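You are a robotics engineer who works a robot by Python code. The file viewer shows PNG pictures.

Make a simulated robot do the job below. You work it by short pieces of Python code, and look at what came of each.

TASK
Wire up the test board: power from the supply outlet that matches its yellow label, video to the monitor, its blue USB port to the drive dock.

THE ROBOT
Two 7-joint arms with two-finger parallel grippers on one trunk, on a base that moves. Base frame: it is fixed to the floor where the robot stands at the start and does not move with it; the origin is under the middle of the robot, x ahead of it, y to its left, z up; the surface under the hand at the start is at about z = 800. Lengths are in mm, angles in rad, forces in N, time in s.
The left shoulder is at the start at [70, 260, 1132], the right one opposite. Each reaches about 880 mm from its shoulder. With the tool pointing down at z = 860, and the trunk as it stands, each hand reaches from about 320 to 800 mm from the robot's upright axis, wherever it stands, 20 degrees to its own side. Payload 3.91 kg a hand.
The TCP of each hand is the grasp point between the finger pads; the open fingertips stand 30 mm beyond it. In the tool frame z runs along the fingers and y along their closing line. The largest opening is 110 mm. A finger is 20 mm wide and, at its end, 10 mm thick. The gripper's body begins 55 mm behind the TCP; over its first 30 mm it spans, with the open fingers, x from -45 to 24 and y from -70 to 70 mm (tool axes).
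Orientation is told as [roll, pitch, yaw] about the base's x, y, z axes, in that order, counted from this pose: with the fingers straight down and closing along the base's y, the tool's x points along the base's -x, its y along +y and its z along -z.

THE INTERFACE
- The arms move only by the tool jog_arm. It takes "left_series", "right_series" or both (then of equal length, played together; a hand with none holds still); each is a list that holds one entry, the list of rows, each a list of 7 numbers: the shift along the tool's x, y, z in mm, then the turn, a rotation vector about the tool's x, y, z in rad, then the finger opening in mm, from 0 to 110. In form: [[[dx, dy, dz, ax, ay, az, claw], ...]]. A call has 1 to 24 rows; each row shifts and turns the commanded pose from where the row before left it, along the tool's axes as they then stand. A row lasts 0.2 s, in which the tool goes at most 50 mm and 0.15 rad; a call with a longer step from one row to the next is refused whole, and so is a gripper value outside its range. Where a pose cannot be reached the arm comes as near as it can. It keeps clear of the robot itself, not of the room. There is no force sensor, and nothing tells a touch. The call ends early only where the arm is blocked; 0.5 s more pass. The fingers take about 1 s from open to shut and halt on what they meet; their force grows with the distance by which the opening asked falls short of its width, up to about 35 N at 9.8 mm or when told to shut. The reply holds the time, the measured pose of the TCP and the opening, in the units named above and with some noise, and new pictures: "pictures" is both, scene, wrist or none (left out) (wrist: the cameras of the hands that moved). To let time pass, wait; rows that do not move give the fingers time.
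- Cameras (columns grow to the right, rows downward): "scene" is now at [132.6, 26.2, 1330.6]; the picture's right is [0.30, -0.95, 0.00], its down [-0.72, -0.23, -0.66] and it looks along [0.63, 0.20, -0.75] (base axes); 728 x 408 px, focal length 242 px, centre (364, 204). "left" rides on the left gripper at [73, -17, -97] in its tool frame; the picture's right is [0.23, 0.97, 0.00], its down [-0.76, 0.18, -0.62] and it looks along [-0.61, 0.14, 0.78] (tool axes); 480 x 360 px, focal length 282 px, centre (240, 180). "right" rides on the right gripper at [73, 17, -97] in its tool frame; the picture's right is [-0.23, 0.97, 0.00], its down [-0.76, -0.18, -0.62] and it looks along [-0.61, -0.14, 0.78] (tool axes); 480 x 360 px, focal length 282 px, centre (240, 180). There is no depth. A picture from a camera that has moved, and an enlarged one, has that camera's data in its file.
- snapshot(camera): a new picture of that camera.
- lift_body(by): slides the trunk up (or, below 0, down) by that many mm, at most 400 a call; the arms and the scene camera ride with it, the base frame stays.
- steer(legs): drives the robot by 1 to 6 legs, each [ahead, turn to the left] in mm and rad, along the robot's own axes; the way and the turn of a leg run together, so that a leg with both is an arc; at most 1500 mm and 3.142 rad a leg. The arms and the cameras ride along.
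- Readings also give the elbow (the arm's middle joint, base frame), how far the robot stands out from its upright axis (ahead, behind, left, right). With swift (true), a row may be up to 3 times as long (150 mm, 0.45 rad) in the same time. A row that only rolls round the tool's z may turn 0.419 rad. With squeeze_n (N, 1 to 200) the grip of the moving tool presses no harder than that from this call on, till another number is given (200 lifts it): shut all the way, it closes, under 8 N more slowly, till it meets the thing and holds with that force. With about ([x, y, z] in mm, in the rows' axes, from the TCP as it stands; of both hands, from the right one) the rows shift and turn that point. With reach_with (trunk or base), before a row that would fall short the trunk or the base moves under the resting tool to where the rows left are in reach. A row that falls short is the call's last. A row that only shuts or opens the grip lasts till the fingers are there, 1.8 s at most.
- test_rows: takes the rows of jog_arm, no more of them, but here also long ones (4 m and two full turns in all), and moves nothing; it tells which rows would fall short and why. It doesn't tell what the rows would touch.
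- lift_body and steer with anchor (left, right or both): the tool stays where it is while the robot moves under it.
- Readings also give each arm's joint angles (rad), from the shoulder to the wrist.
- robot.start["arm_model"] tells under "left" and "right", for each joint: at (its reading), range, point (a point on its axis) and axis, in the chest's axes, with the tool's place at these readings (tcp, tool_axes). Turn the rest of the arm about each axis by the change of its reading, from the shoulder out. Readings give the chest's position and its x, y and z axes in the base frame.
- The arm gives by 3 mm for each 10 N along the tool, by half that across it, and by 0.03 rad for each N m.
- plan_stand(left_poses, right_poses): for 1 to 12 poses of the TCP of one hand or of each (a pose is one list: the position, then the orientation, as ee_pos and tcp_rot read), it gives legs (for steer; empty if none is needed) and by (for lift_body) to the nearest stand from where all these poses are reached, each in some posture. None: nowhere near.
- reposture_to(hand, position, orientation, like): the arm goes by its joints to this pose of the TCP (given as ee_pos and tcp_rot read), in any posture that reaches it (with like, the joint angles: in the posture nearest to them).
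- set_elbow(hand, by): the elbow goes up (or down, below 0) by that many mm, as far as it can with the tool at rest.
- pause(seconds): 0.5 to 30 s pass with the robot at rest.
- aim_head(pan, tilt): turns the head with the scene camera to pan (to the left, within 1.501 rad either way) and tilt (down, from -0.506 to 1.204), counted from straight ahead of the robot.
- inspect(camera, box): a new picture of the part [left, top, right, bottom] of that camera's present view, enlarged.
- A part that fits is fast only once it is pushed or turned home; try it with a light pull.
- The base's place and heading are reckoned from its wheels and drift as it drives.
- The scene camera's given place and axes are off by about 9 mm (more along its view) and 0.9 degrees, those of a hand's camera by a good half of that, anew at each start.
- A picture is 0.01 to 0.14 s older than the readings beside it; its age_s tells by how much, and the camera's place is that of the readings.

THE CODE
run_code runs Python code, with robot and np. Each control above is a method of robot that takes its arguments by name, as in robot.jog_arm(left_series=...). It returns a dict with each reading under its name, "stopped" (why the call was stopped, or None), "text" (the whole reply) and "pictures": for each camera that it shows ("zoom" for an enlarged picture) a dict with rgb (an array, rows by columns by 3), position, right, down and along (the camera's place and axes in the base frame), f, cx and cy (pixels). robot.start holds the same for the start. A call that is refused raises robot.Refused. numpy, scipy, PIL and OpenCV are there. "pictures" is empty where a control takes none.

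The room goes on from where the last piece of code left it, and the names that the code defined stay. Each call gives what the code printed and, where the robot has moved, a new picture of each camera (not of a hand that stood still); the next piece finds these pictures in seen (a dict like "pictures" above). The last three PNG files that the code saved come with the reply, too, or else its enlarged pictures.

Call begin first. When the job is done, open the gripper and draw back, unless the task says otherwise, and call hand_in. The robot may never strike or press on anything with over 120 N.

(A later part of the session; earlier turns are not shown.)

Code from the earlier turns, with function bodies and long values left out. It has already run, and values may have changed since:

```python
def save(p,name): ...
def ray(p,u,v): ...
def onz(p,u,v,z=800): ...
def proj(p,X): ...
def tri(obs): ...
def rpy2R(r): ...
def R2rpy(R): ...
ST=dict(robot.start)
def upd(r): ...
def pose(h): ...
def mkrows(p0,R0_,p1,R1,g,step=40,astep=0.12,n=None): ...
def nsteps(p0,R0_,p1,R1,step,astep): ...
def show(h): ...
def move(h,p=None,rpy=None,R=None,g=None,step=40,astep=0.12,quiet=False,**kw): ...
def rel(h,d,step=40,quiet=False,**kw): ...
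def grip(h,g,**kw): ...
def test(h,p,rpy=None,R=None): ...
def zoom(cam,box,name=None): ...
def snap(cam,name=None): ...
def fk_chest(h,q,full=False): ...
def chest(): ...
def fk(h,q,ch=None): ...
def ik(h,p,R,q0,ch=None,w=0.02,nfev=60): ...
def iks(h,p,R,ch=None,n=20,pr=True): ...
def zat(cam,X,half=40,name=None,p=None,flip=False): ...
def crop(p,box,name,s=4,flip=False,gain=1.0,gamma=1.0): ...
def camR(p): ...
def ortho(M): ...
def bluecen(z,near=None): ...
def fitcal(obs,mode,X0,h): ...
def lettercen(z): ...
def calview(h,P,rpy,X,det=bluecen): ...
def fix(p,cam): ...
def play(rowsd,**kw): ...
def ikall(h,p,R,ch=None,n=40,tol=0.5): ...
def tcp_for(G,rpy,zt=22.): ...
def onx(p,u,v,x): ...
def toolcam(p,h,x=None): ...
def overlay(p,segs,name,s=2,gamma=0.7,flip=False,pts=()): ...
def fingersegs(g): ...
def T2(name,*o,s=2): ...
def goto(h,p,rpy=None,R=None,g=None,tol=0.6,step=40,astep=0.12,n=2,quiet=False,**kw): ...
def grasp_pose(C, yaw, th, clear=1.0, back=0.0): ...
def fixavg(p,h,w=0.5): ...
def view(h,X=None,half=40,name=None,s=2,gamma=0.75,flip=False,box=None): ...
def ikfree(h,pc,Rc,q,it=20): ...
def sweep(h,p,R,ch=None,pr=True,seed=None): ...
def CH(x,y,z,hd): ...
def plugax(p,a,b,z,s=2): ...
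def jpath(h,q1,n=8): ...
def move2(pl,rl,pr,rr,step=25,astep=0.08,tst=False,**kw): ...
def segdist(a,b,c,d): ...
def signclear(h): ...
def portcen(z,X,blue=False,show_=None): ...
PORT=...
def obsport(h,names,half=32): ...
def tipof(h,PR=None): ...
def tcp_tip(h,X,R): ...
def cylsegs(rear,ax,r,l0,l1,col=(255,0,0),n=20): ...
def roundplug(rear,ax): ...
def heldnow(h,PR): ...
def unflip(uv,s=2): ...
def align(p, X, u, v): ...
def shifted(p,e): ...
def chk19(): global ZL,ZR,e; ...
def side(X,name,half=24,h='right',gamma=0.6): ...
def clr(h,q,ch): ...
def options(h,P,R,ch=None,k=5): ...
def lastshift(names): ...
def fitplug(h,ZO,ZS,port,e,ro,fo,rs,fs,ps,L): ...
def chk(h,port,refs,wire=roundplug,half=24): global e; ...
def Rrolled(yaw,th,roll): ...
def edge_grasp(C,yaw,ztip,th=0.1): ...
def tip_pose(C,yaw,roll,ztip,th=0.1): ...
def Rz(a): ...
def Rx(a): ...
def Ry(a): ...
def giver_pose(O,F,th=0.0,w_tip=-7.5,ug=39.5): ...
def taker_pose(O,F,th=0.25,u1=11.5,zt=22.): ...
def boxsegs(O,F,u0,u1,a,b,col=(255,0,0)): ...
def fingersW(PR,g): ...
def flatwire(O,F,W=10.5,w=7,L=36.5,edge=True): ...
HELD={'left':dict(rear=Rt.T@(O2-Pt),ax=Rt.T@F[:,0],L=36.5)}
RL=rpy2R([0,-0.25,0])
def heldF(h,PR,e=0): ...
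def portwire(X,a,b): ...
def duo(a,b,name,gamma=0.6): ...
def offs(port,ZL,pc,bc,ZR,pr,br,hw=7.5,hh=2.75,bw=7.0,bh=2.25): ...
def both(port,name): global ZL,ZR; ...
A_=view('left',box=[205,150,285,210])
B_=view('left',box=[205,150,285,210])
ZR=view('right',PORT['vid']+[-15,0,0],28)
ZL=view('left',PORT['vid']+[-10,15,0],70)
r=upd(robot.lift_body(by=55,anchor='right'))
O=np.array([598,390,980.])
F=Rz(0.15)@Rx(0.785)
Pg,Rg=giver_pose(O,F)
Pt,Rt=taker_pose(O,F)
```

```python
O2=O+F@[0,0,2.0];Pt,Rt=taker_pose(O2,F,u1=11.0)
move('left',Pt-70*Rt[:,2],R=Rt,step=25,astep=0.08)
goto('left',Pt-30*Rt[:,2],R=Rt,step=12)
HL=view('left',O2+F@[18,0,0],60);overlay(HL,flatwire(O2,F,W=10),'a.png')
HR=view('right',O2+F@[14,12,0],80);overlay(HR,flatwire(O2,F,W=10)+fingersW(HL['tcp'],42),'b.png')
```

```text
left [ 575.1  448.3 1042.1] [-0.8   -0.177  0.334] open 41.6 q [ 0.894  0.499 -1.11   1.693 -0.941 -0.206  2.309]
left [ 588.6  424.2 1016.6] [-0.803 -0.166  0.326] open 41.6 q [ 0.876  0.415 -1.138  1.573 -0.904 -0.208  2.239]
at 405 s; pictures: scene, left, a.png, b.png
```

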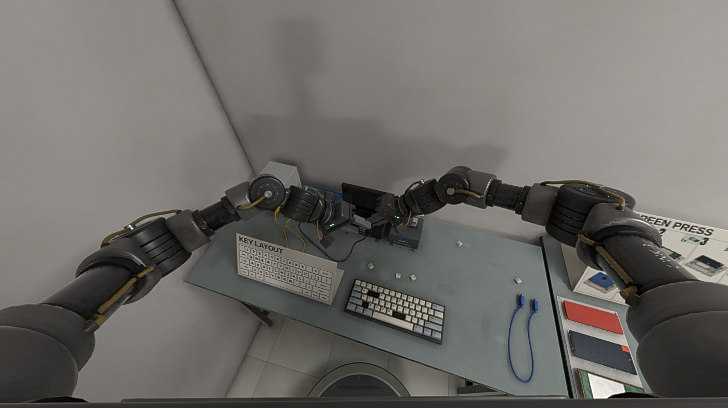

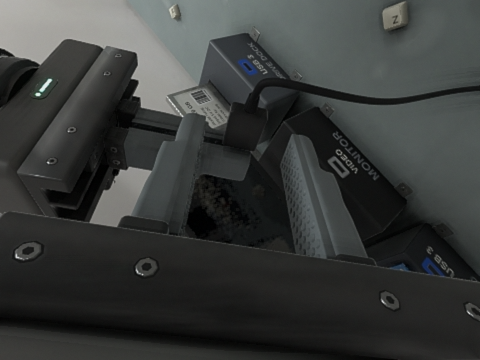

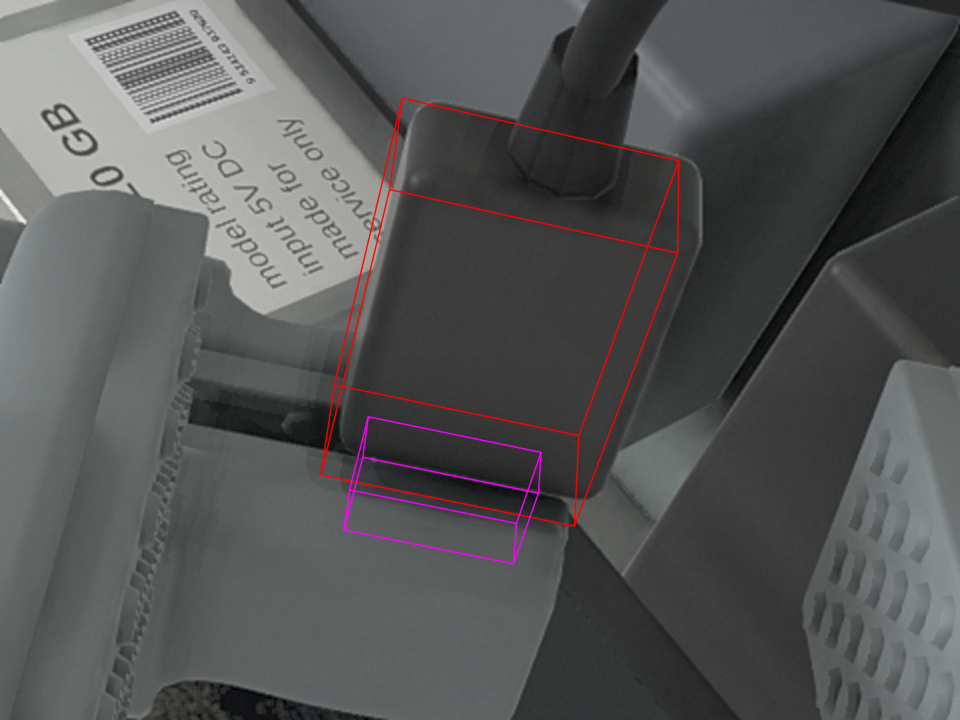

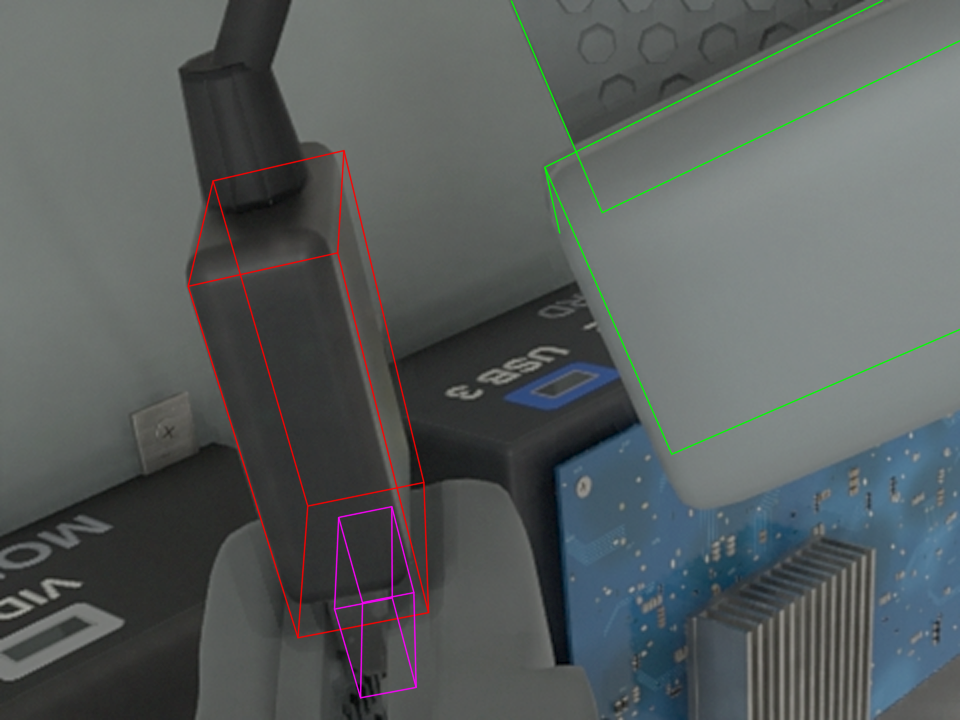

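```python
O2=O2+F@[-1.2,0,-1.5];Pt,Rt=taker_pose(O2,F,u1=11.0)
goto('left',Pt,R=Rt,step=7,g=34)
HL=view('left',O2+F@[14,0,0],70);HR=view('right',O2+F@[14,5,5],80);duo(HL,HR,'a.png')
```

```text
left [600.1 403.7 994.2] [-0.805 -0.173  0.324] open 33.8 q [ 0.867  0.358 -1.182  1.487 -0.84  -0.208  2.183]
at 407 s; pictures: scene, left, a.png
```

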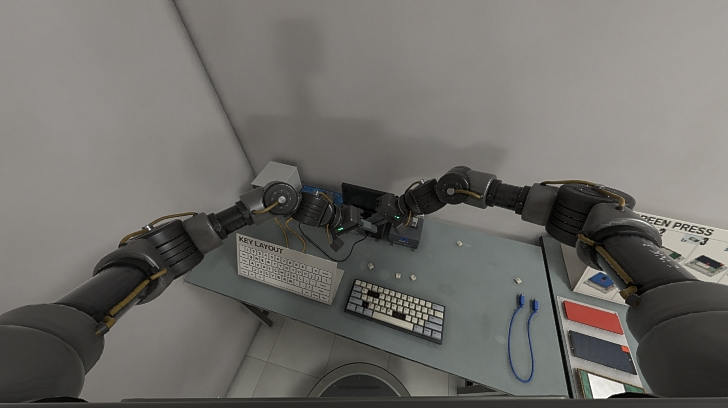

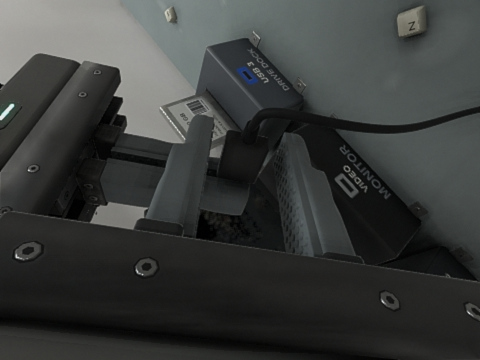

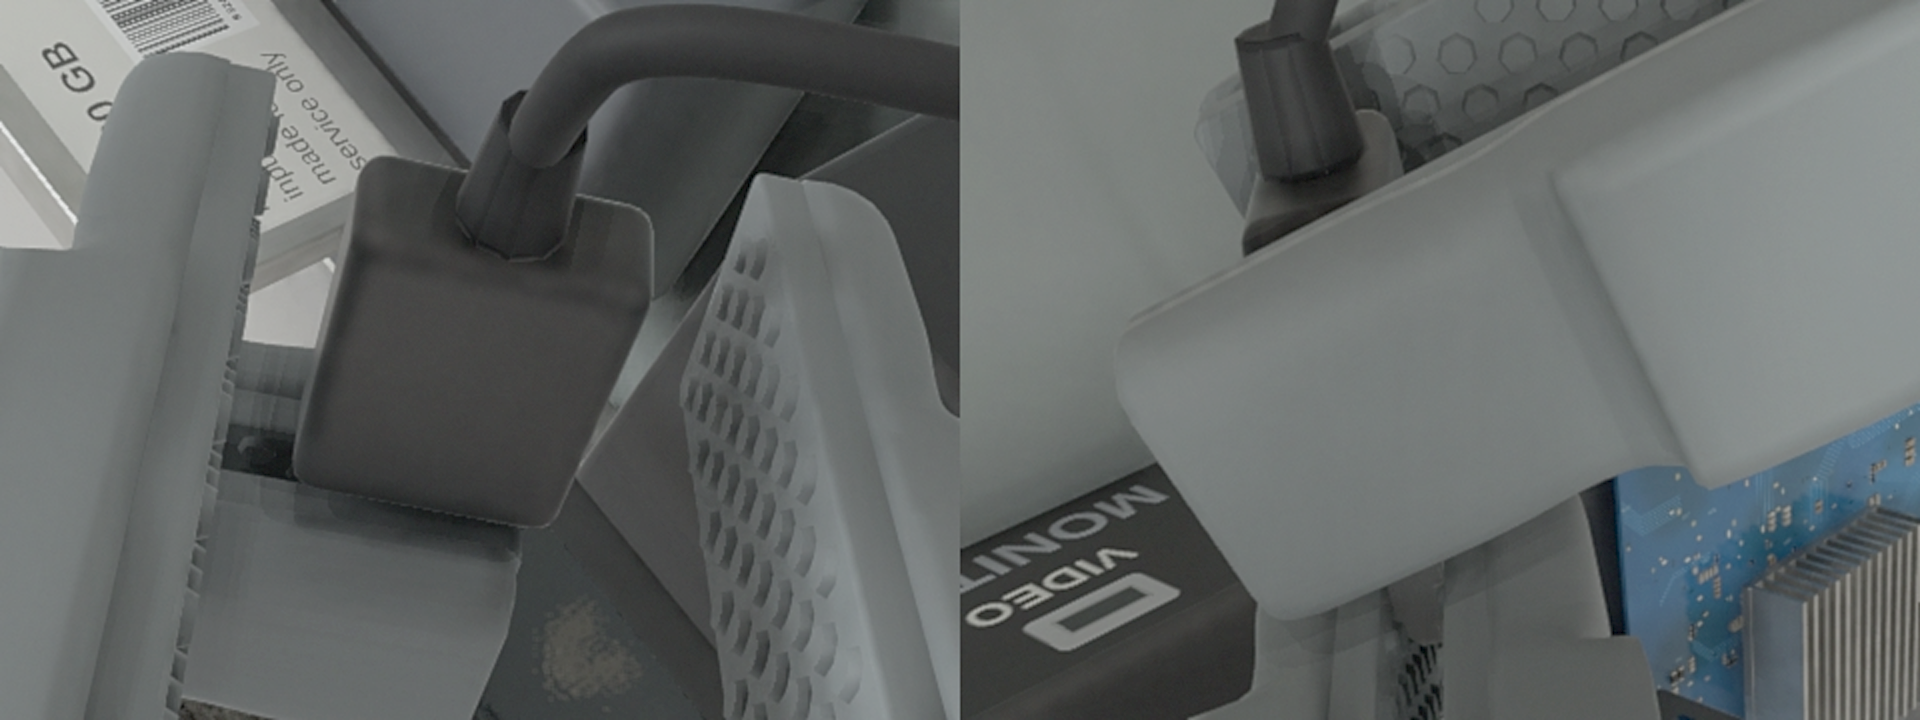

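```python
rel('left',F@[0,1.0,1.0],step=2)
grip('left',0)
grip('right',16)
rel('right',F@[4,0,25],step=8)
HL2=view('left',box=[180,90,320,195])
rel('right',F@[0,0,45],step=15)
HR2=view('right',O2+F@[20,0,0],60);duo(HL2,HR2,'a.png')
```

```text
left [600.1 403.9 996. ] [-0.802 -0.176  0.324] open 33.8 q [ 0.869  0.358 -1.18   1.491 -0.843 -0.209  2.187]
left [600.2 404.1 995.8] [-0.802 -0.176  0.324] open 19.9 q [ 0.869  0.358 -1.18   1.489 -0.843 -0.209  2.187]
right [638.3 380.3 996. ] [0.781 0.002 0.148] open 16.7 q [ 1.127  0.476 -1.578  1.443 -0.632  0.066  2.543]
right [ 646.4  362.7 1015.2] [0.781 0.002 0.148] open 16.7 q [ 1.154  0.525 -1.559  1.491 -0.665  0.079  2.559]
right [ 649.4  332.6 1046.3] [0.781 0.002 0.146] open 16.7 q [ 1.21   0.618 -1.564  1.6   -0.688  0.096  2.606]
at 412 s; pictures: scene, right, left, a.png
```

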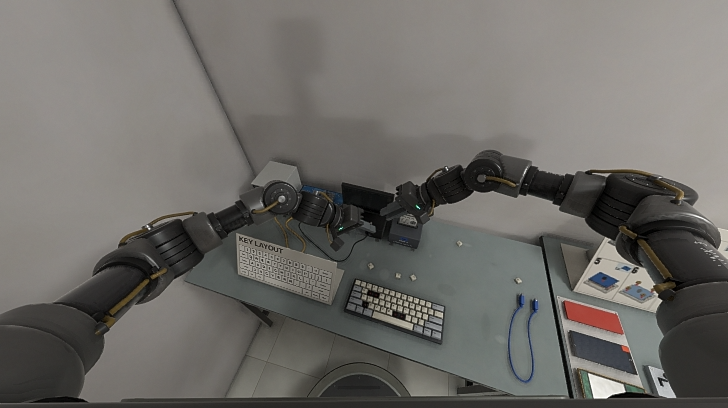

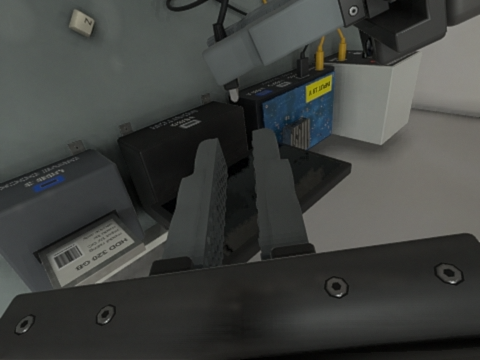

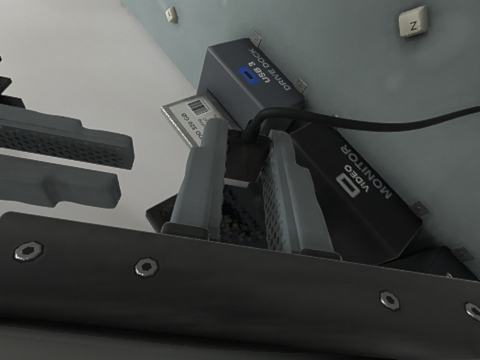

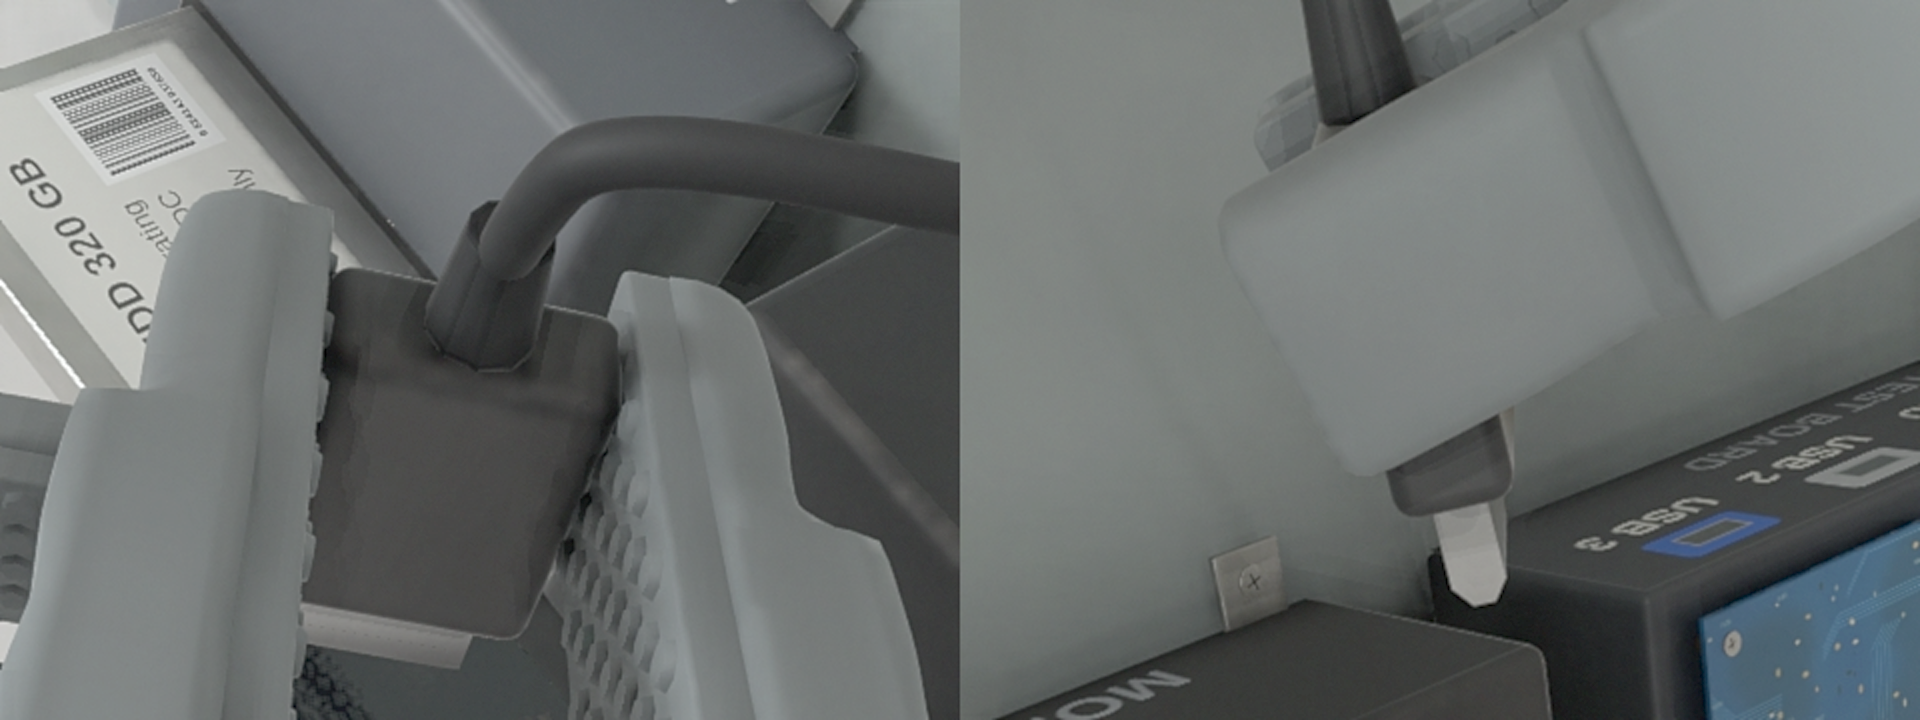

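```python
HELD['left']=dict(rear=np.array([11.7,-0.16,16.2]),ax=np.array([-0.97,0,0.243]),L=37.)
move('right',[630,210,1000],R=Rrolled(0.15,0,0.95),step=25)
move('left',[630,470,985],[-0.4,-0.23,0.15],step=12,astep=0.06)
z=zoom('scene',[240,170,440,320],'a.png')
move('left',[642,500,945],R=RL,step=12,astep=0.06);signclear('left')
z=zoom('scene',[240,170,440,320],'b.png')
obsport('left',['mon','usb3','usb2'])
```

```text
right [631.  209.4 999.5] [0.947 0.002 0.152] open 16.7 q [ 1.011  0.906 -1.566  1.635 -0.476  0.33   2.36 ]
left [627.5 469.3 983.9] [-0.398 -0.232  0.146] open 19.9 q [ 1.072  0.295 -1.306  1.316 -1.08  -0.318  2.131]
left [644.  500.1 946. ] [ 0.001 -0.248  0.006] open 19.9 q [ 1.147  0.134 -1.504  1.093 -1.141 -0.504  2.08 ]
left sign clearance: forearm 157 camera 75
mon [692.7   436.288 847.705] area 257
usb3 [692.6   565.451 846.876] area 229
usb2 [692.7   610.25  846.448] area 247
at 418 s; pictures: scene, right, left, a.png, b.png
```

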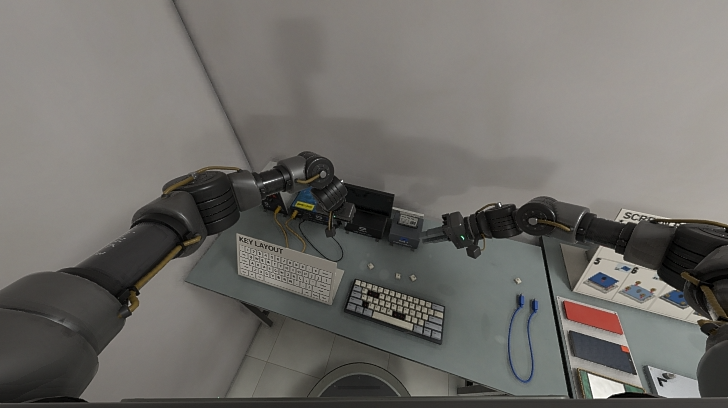

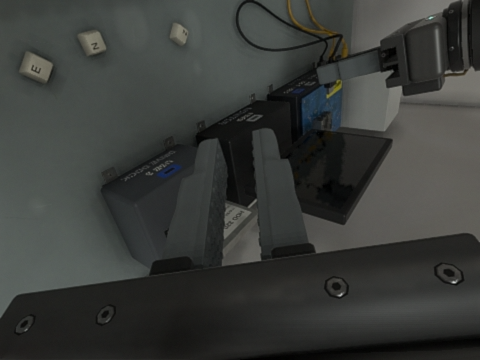

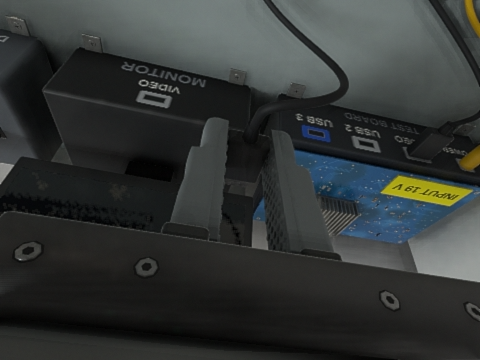

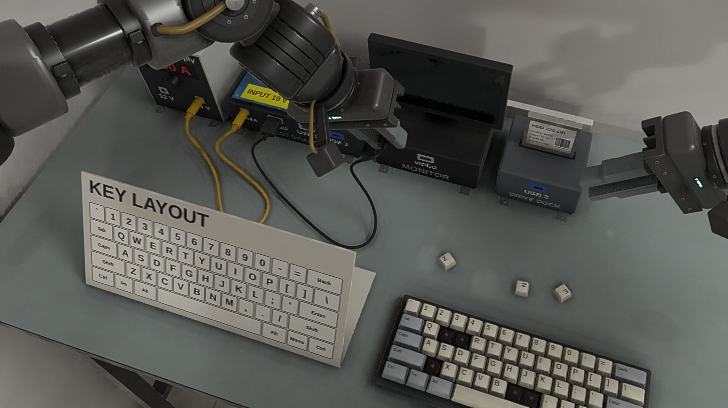

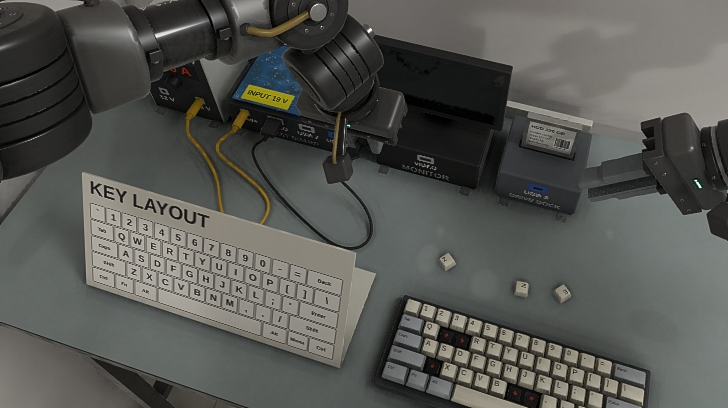

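```python
PORT['mon']=np.array([692.7,437.0,847.3])
r=upd(robot.lift_body(by=-35,anchor='both'));print(r['stopped'],ST['chest position'])
move('left',tcp_tip('left',PORT['mon']+[-12,15,35],RL),R=RL,step=12);signclear('left')
goto('left',tcp_tip('left',PORT['mon']+[-9,0,0],RL),R=RL,step=8);signclear('left')
ZR=view('right',PORT['mon']+[-14,0,0],24);ZL=view('left',box=[205,150,285,210]);duo(ZL,ZR,'a.png')
z=zoom('scene',[240,170,440,320],'b.png')
```

```text
None [88.8, 259.3, 1375.6]
left [651.2 452.1 900.3] [-0.001 -0.248 -0.003] open 19.9 q [ 1.129  0.01  -1.518  0.97  -1.112 -0.515  2.066]
left sign clearance: forearm 124 camera 43
left [654.6 435.7 865.6] [-0.003 -0.253  0.002] open 19.9 q [ 1.079 -0.054 -1.55   0.833 -1.007 -0.499  1.981]
left sign clearance: forearm 100 camera 34
at 423 s; pictures: scene, left, a.png, b.png
```

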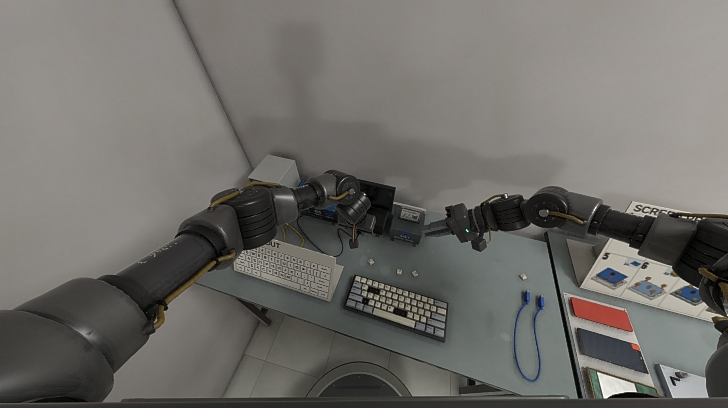

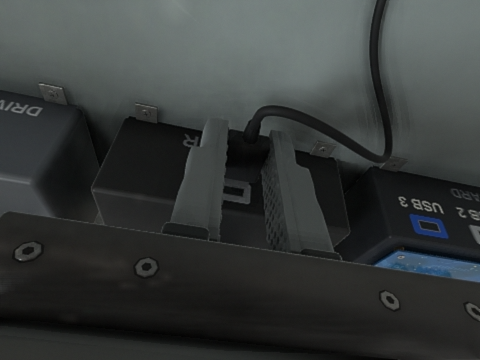

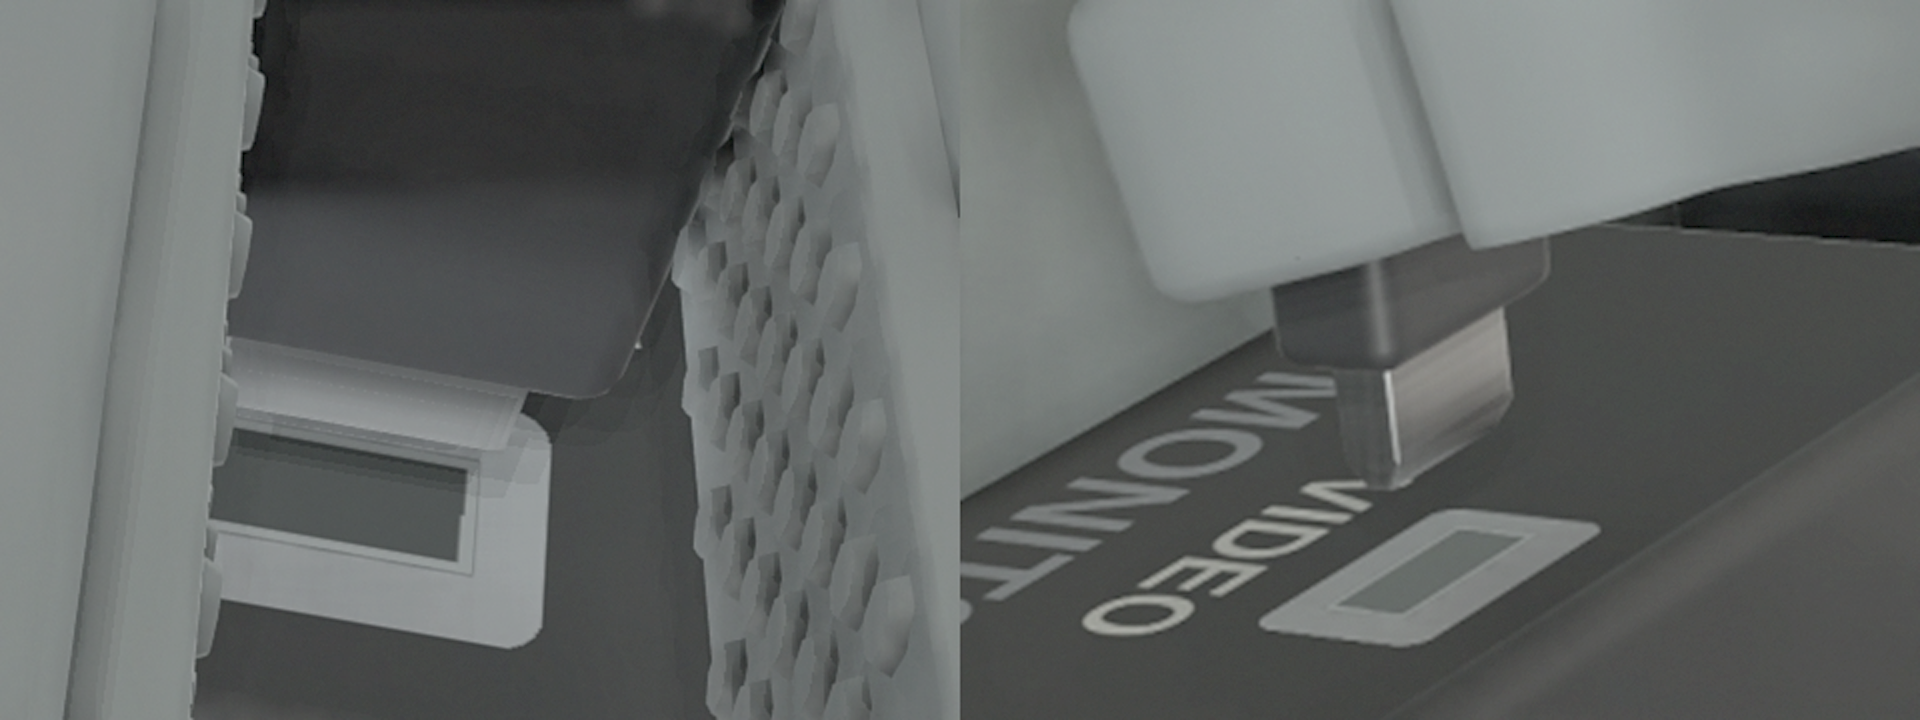

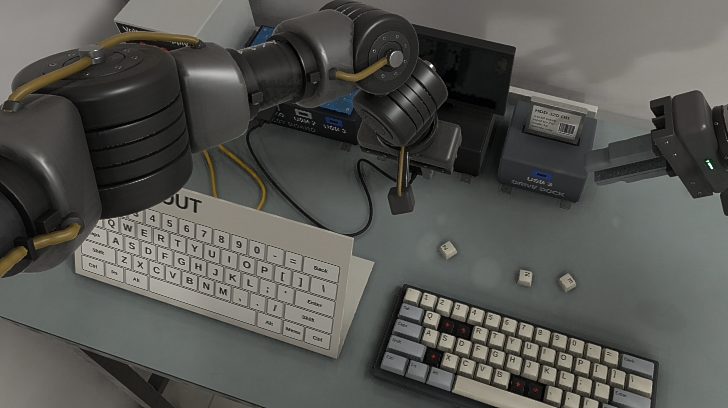

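```python
d=offs('mon',ZL,(458,562),(503,451),ZR,(472,577),(553,402))
def tilt(Z,X,a,b):
    A=proj(Z,X);B=proj(Z,X+[8,0,0]);Cc=proj(Z,X+[8,0,0.8])
    f=lambda v:np.arctan2(v[0],v[1]);m=f(np.array(b)-a)
    return (m-f(B-A))/(f(Cc-A)-f(B-A))*0.1
print('pitch up',tilt(ZR,PORT['mon']+[-18,-7,2],(427,371),(437,460)),tilt(ZR,PORT['mon']+[-18,7,2],(544,308),(553,402)))
rel('left',[-3,0,0]-d,step=3)
both('mon','a.png')
```

```text
tip-port [-8.458  0.274  0.955] res 1.1008270720889755
pitch up 0.003433375175780809 -0.0031270825828112847
left [658.8 434.9 865.5] [-0.003 -0.252  0.002] open 19.9 q [ 1.08  -0.07  -1.55   0.796 -0.998 -0.485  1.962]
at 424 s; pictures: scene, left, a.png
```

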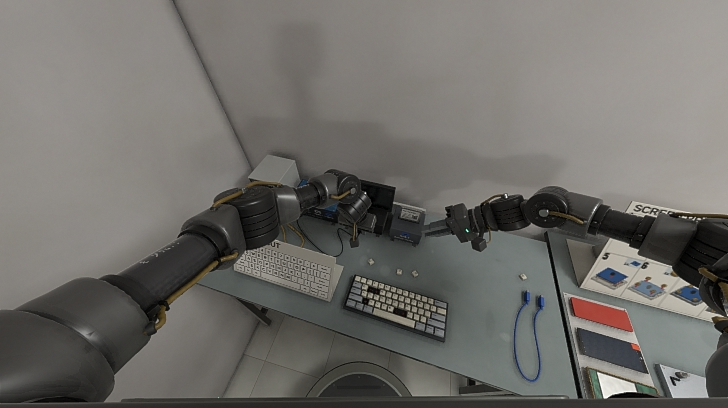

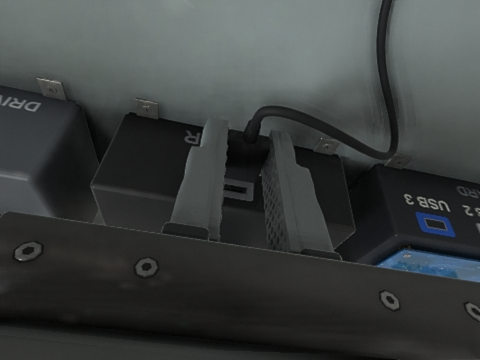

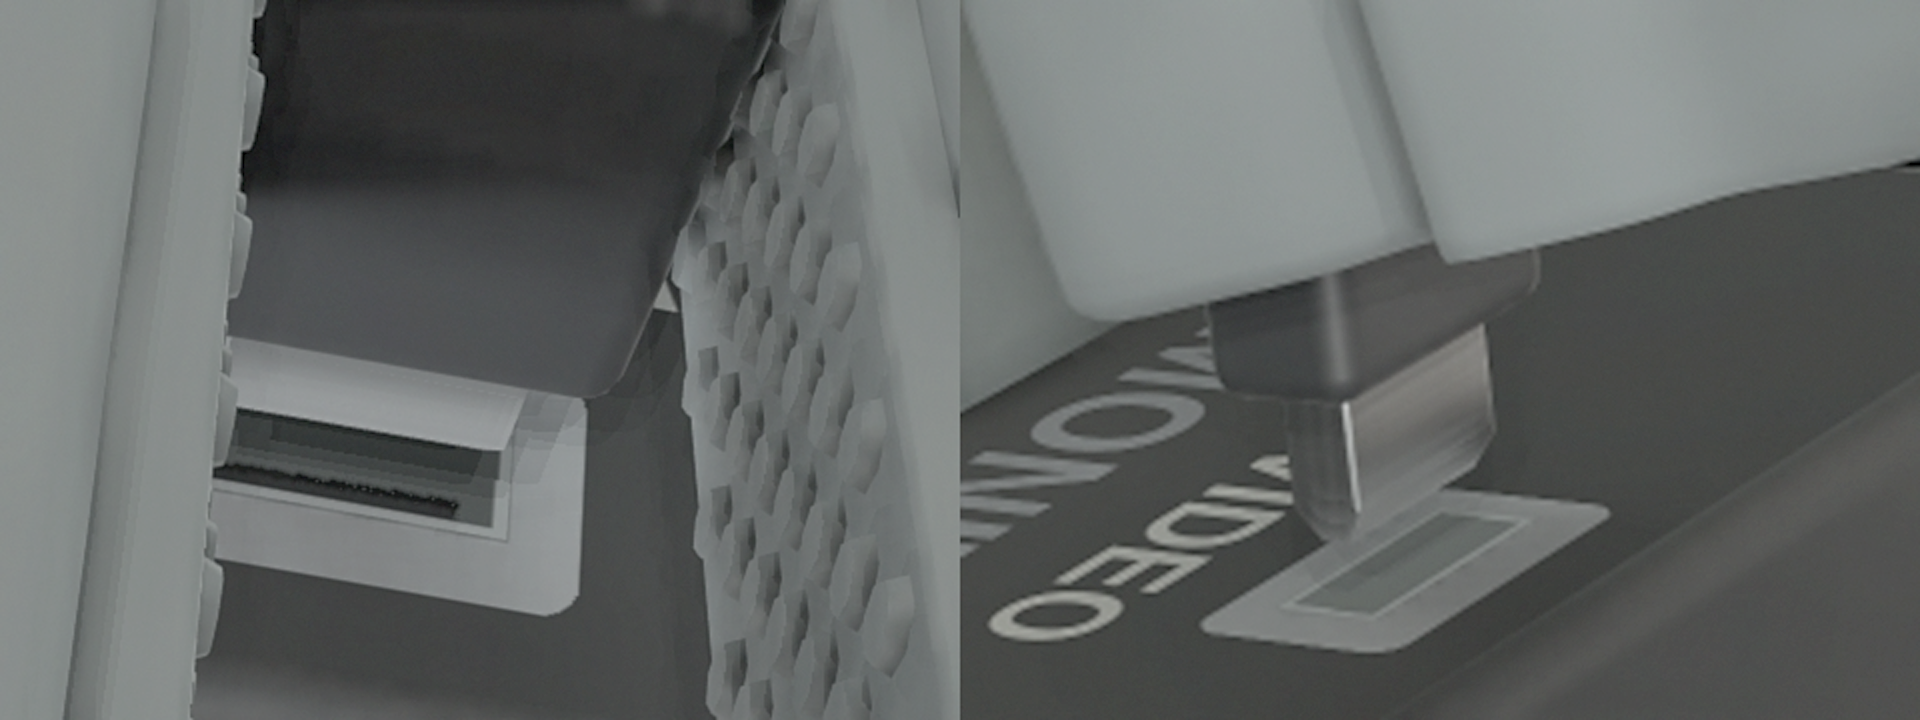

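```python
d=offs('mon',ZL,(492,527),(503,451),ZR,(447,566),(536,433))
rel('left',[1.2,-d[1],-d[2]],step=2)
rel('left',[6,0,0],step=1.5);both('mon','a.png')
```

```text
tip-port [-4.122 -0.393  0.278] res 0.6853205187119329
left [659.  436.  865.2] [-0.003 -0.253  0.002] open 19.9 q [ 1.082 -0.073 -1.552  0.784 -0.993 -0.48   1.953]
left [663.5 435.4 863.9] [-0.003 -0.252  0.002] open 19.9 q [ 1.084 -0.091 -1.552  0.742 -0.986 -0.464  1.932]
at 425 s; pictures: scene, left, a.png
```

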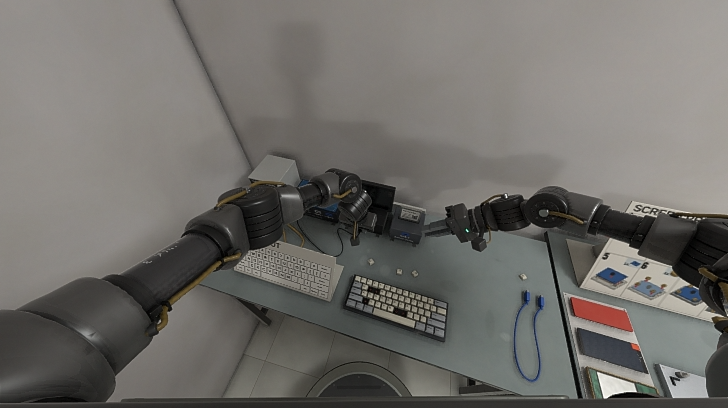

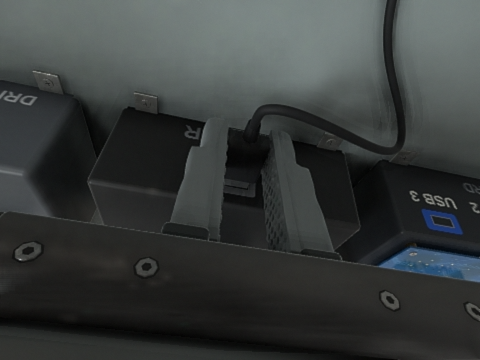

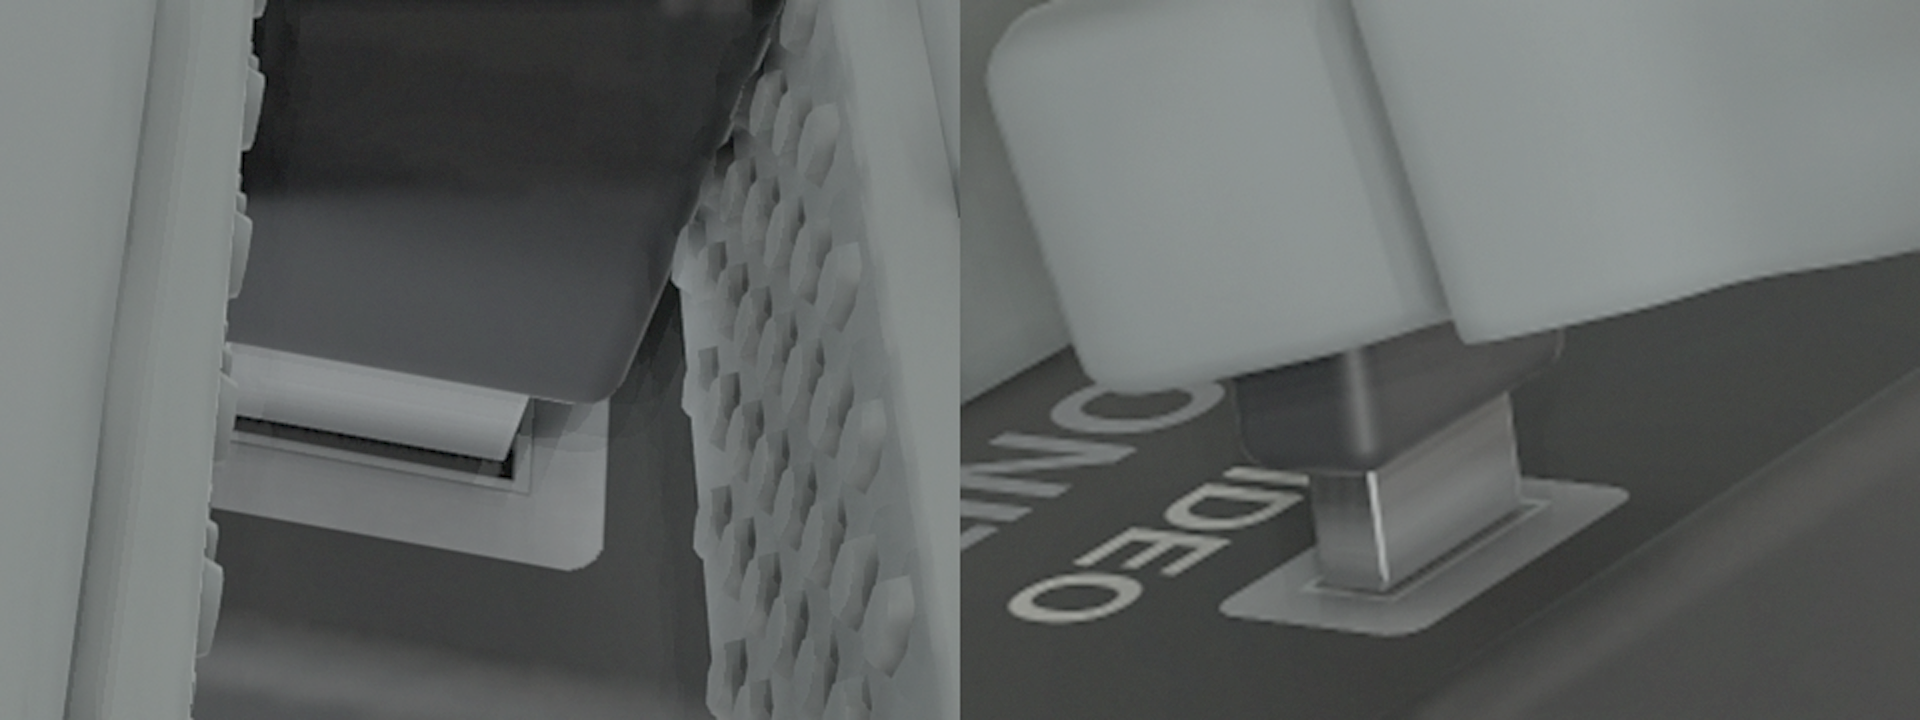

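```python
rel('left',[1,0,0.6],step=1.5)
rel('left',[5,0,0],step=1.5);both('mon','a.png')
```

```text
left [664.6 434.9 865.5] [-0.003 -0.252  0.002] open 19.9 q [ 1.086 -0.094 -1.552  0.731 -0.984 -0.459  1.927]
left [667.1 435.5 865.6] [-0.003 -0.242  0.   ] open 19.9 q [ 1.089 -0.115 -1.552  0.681 -0.986 -0.438  1.902]
at 427 s; pictures: scene, left, a.png
```

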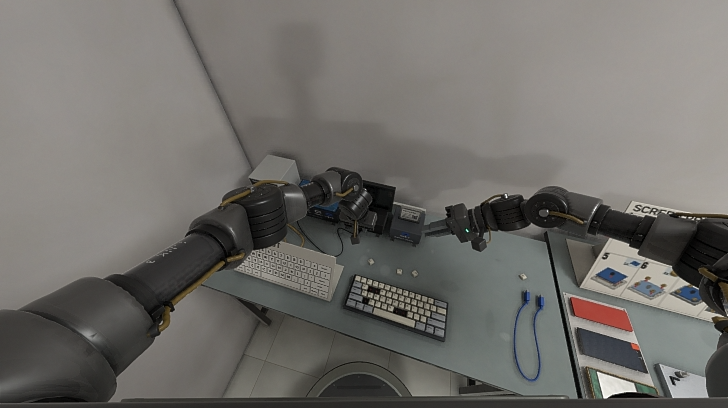

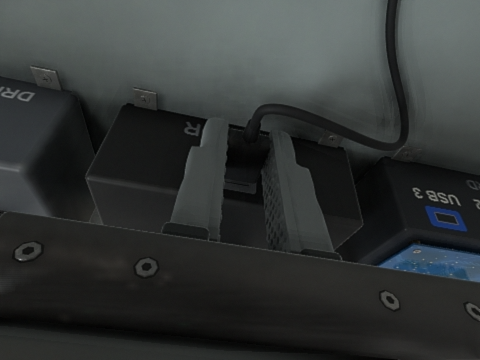

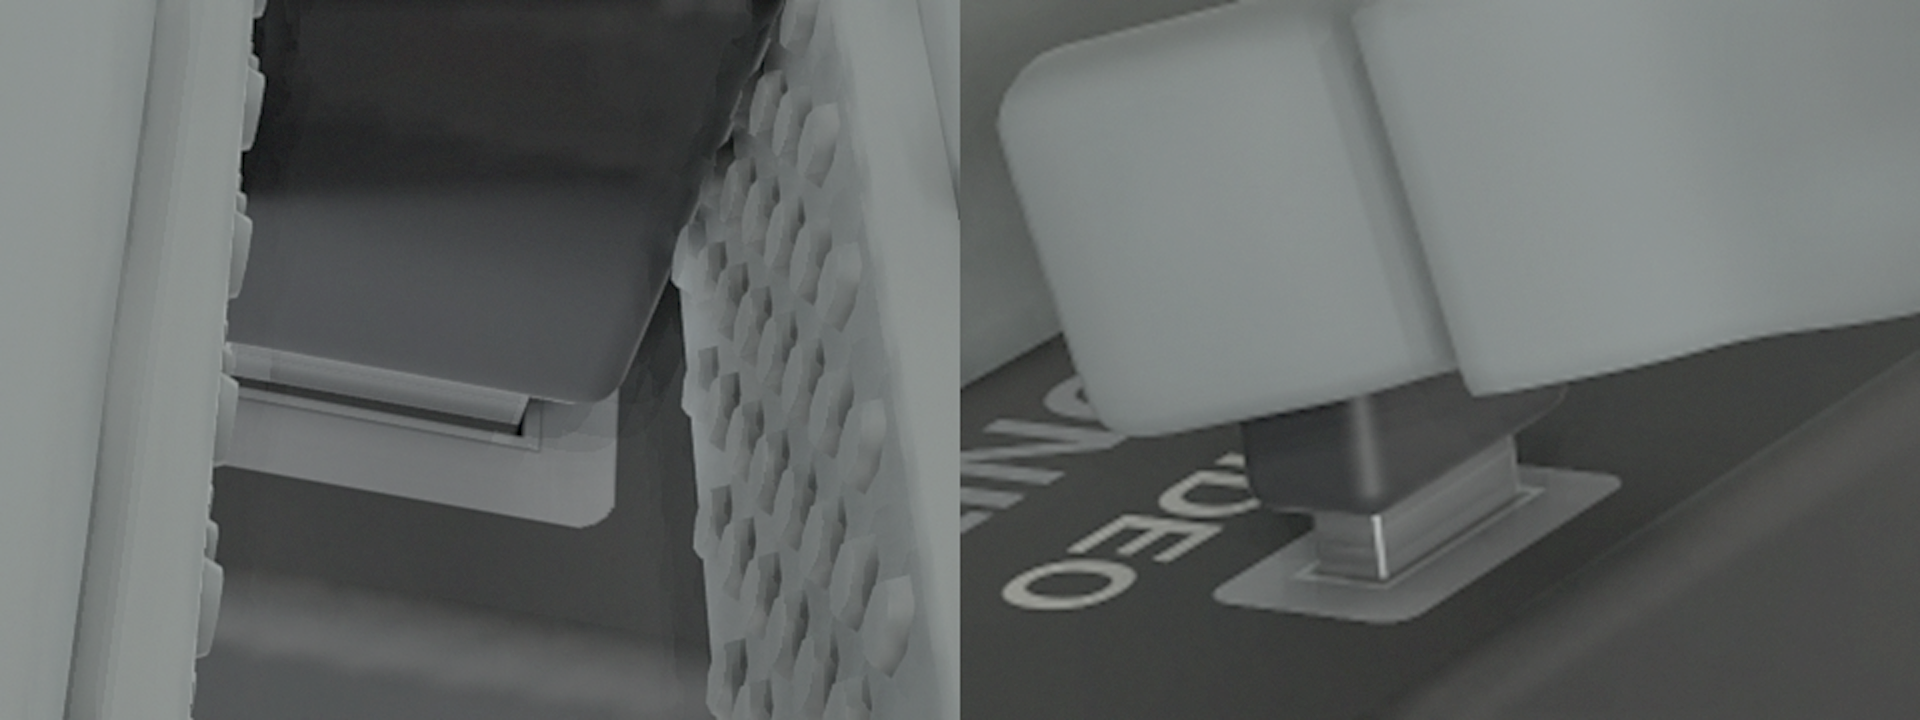

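```python
rel('left',[4,0,0],step=1.4);A_=view('right',PORT['mon']+[-10,0,0],20)
rel('left',[1.8,0,0],step=1.0);B_=view('right',PORT['mon']+[-10,0,0],20);duo(A_,B_,'a.png')
```

```text
left [672.5 434.7 865.3] [ 0.    -0.243 -0.002] open 19.9 q [ 1.093 -0.134 -1.553  0.635 -0.979 -0.421  1.88 ]
left [672.6 434.7 865.4] [ 0.001 -0.24  -0.003] open 19.9 q [ 1.094 -0.141 -1.553  0.618 -0.981 -0.414  1.873]
at 428 s; pictures: scene, left, a.png
```

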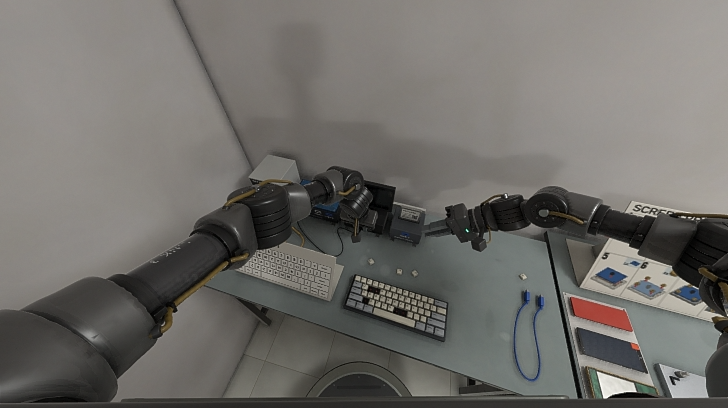

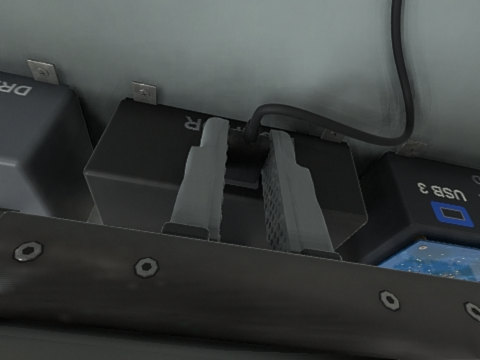

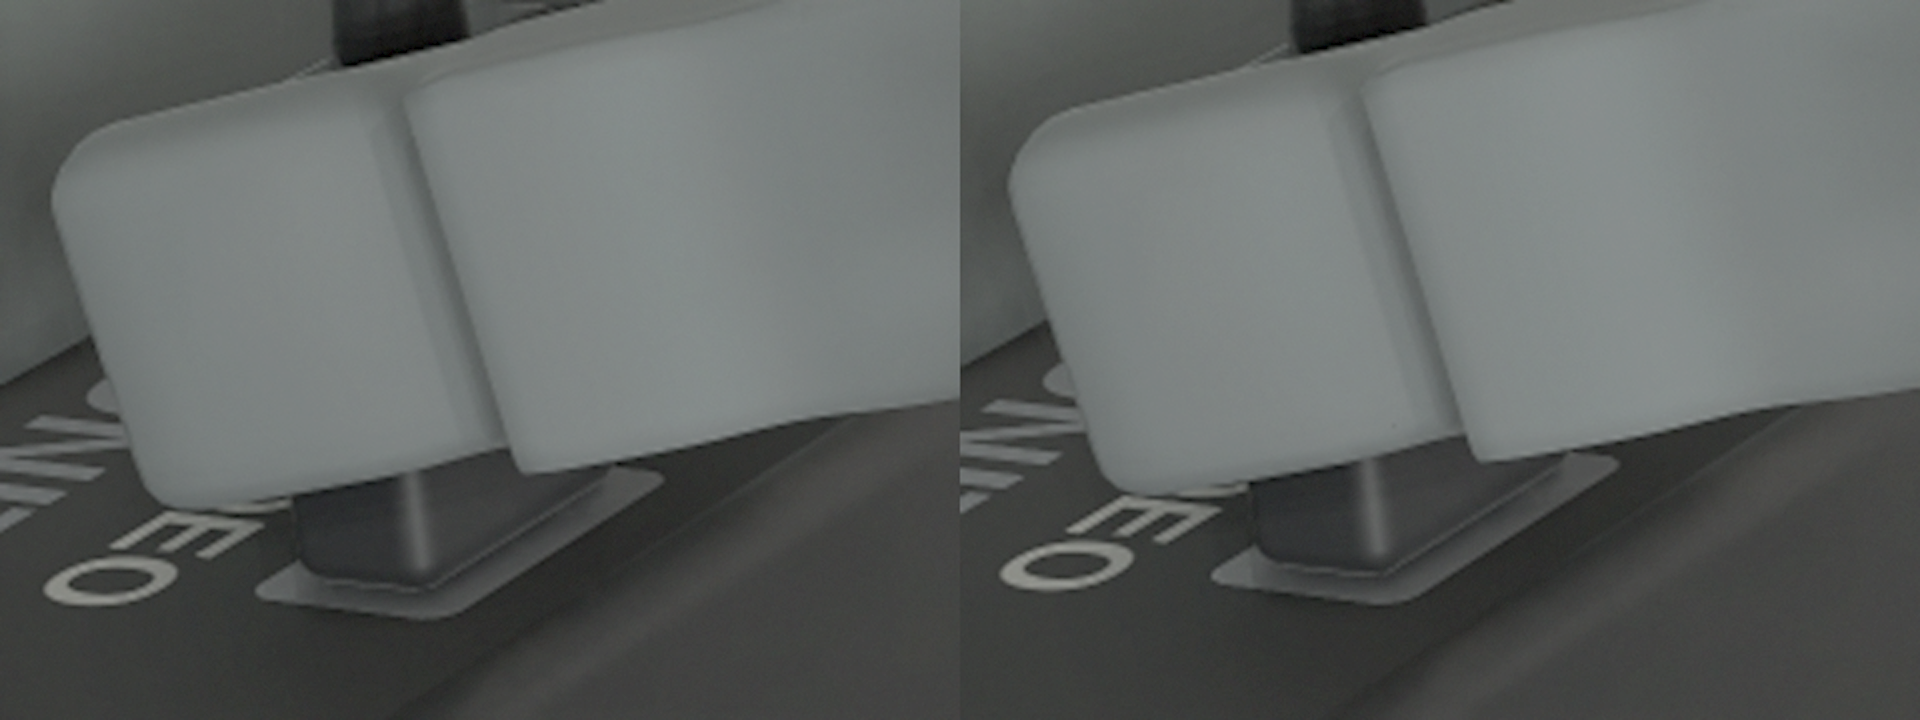

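```python
rel('left',[1,0,0],step=1.5);A_=view('left',box=[205,150,285,210])
rel('left',[-6,0,0],step=2)
rel('left',[-1.5,0,0],step=1.5);B_=view('left',box=[205,150,285,210]);duo(A_,B_,'a.png')
rel('left',[1.5,0,0],step=1.5)
grip('left',28)
rel('left',[-4,0,24],step=7);signclear('left')
rel('left',[-15,30,55],step=15);signclear('left')
ZR=view('right',PORT['mon']+[-15,0,0],34);ZL=view('left',PORT['mon']+[-10,15,0],70);duo(ZL,ZR,'b.png')
z=view('right',box=[140,0,380,180],name='c.png')
```

```text
left [672.6 434.7 865.4] [ 0.    -0.235 -0.003] open 19.9 q [ 1.094 -0.143 -1.553  0.613 -0.983 -0.412  1.871]
left [672.5 434.5 865.2] [ 0.002 -0.244  0.001] open 19.9 q [ 1.093 -0.129 -1.55   0.653 -0.983 -0.435  1.89 ]
left [672.4 434.5 865.1] [ 0.    -0.249  0.001] open 19.9 q [ 1.091 -0.122 -1.55   0.665 -0.977 -0.44   1.894]
left [672.4 434.6 865.1] [ 0.    -0.249 -0.001] open 19.9 q [ 1.091 -0.124 -1.55   0.658 -0.977 -0.436  1.888]
left [673.9 435.3 864.2] [ 0.    -0.249 -0.001] open 27.9 q [ 1.091 -0.127 -1.55   0.651 -0.976 -0.433  1.885]
left [667.3 436.9 888.7] [-0.002 -0.249  0.001] open 27.9 q [ 1.117 -0.079 -1.511  0.787 -1.056 -0.487  1.963]
left sign clearance: forearm 128 camera 52
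left [653.2 467.9 943.2] [-0.002 -0.25   0.001] open 27.9 q [ 1.19   0.066 -1.464  1.086 -1.232 -0.517  2.149]
left sign clearance: forearm 161 camera 77
at 433 s; pictures: scene, left, a.png, b.png, c.png
```

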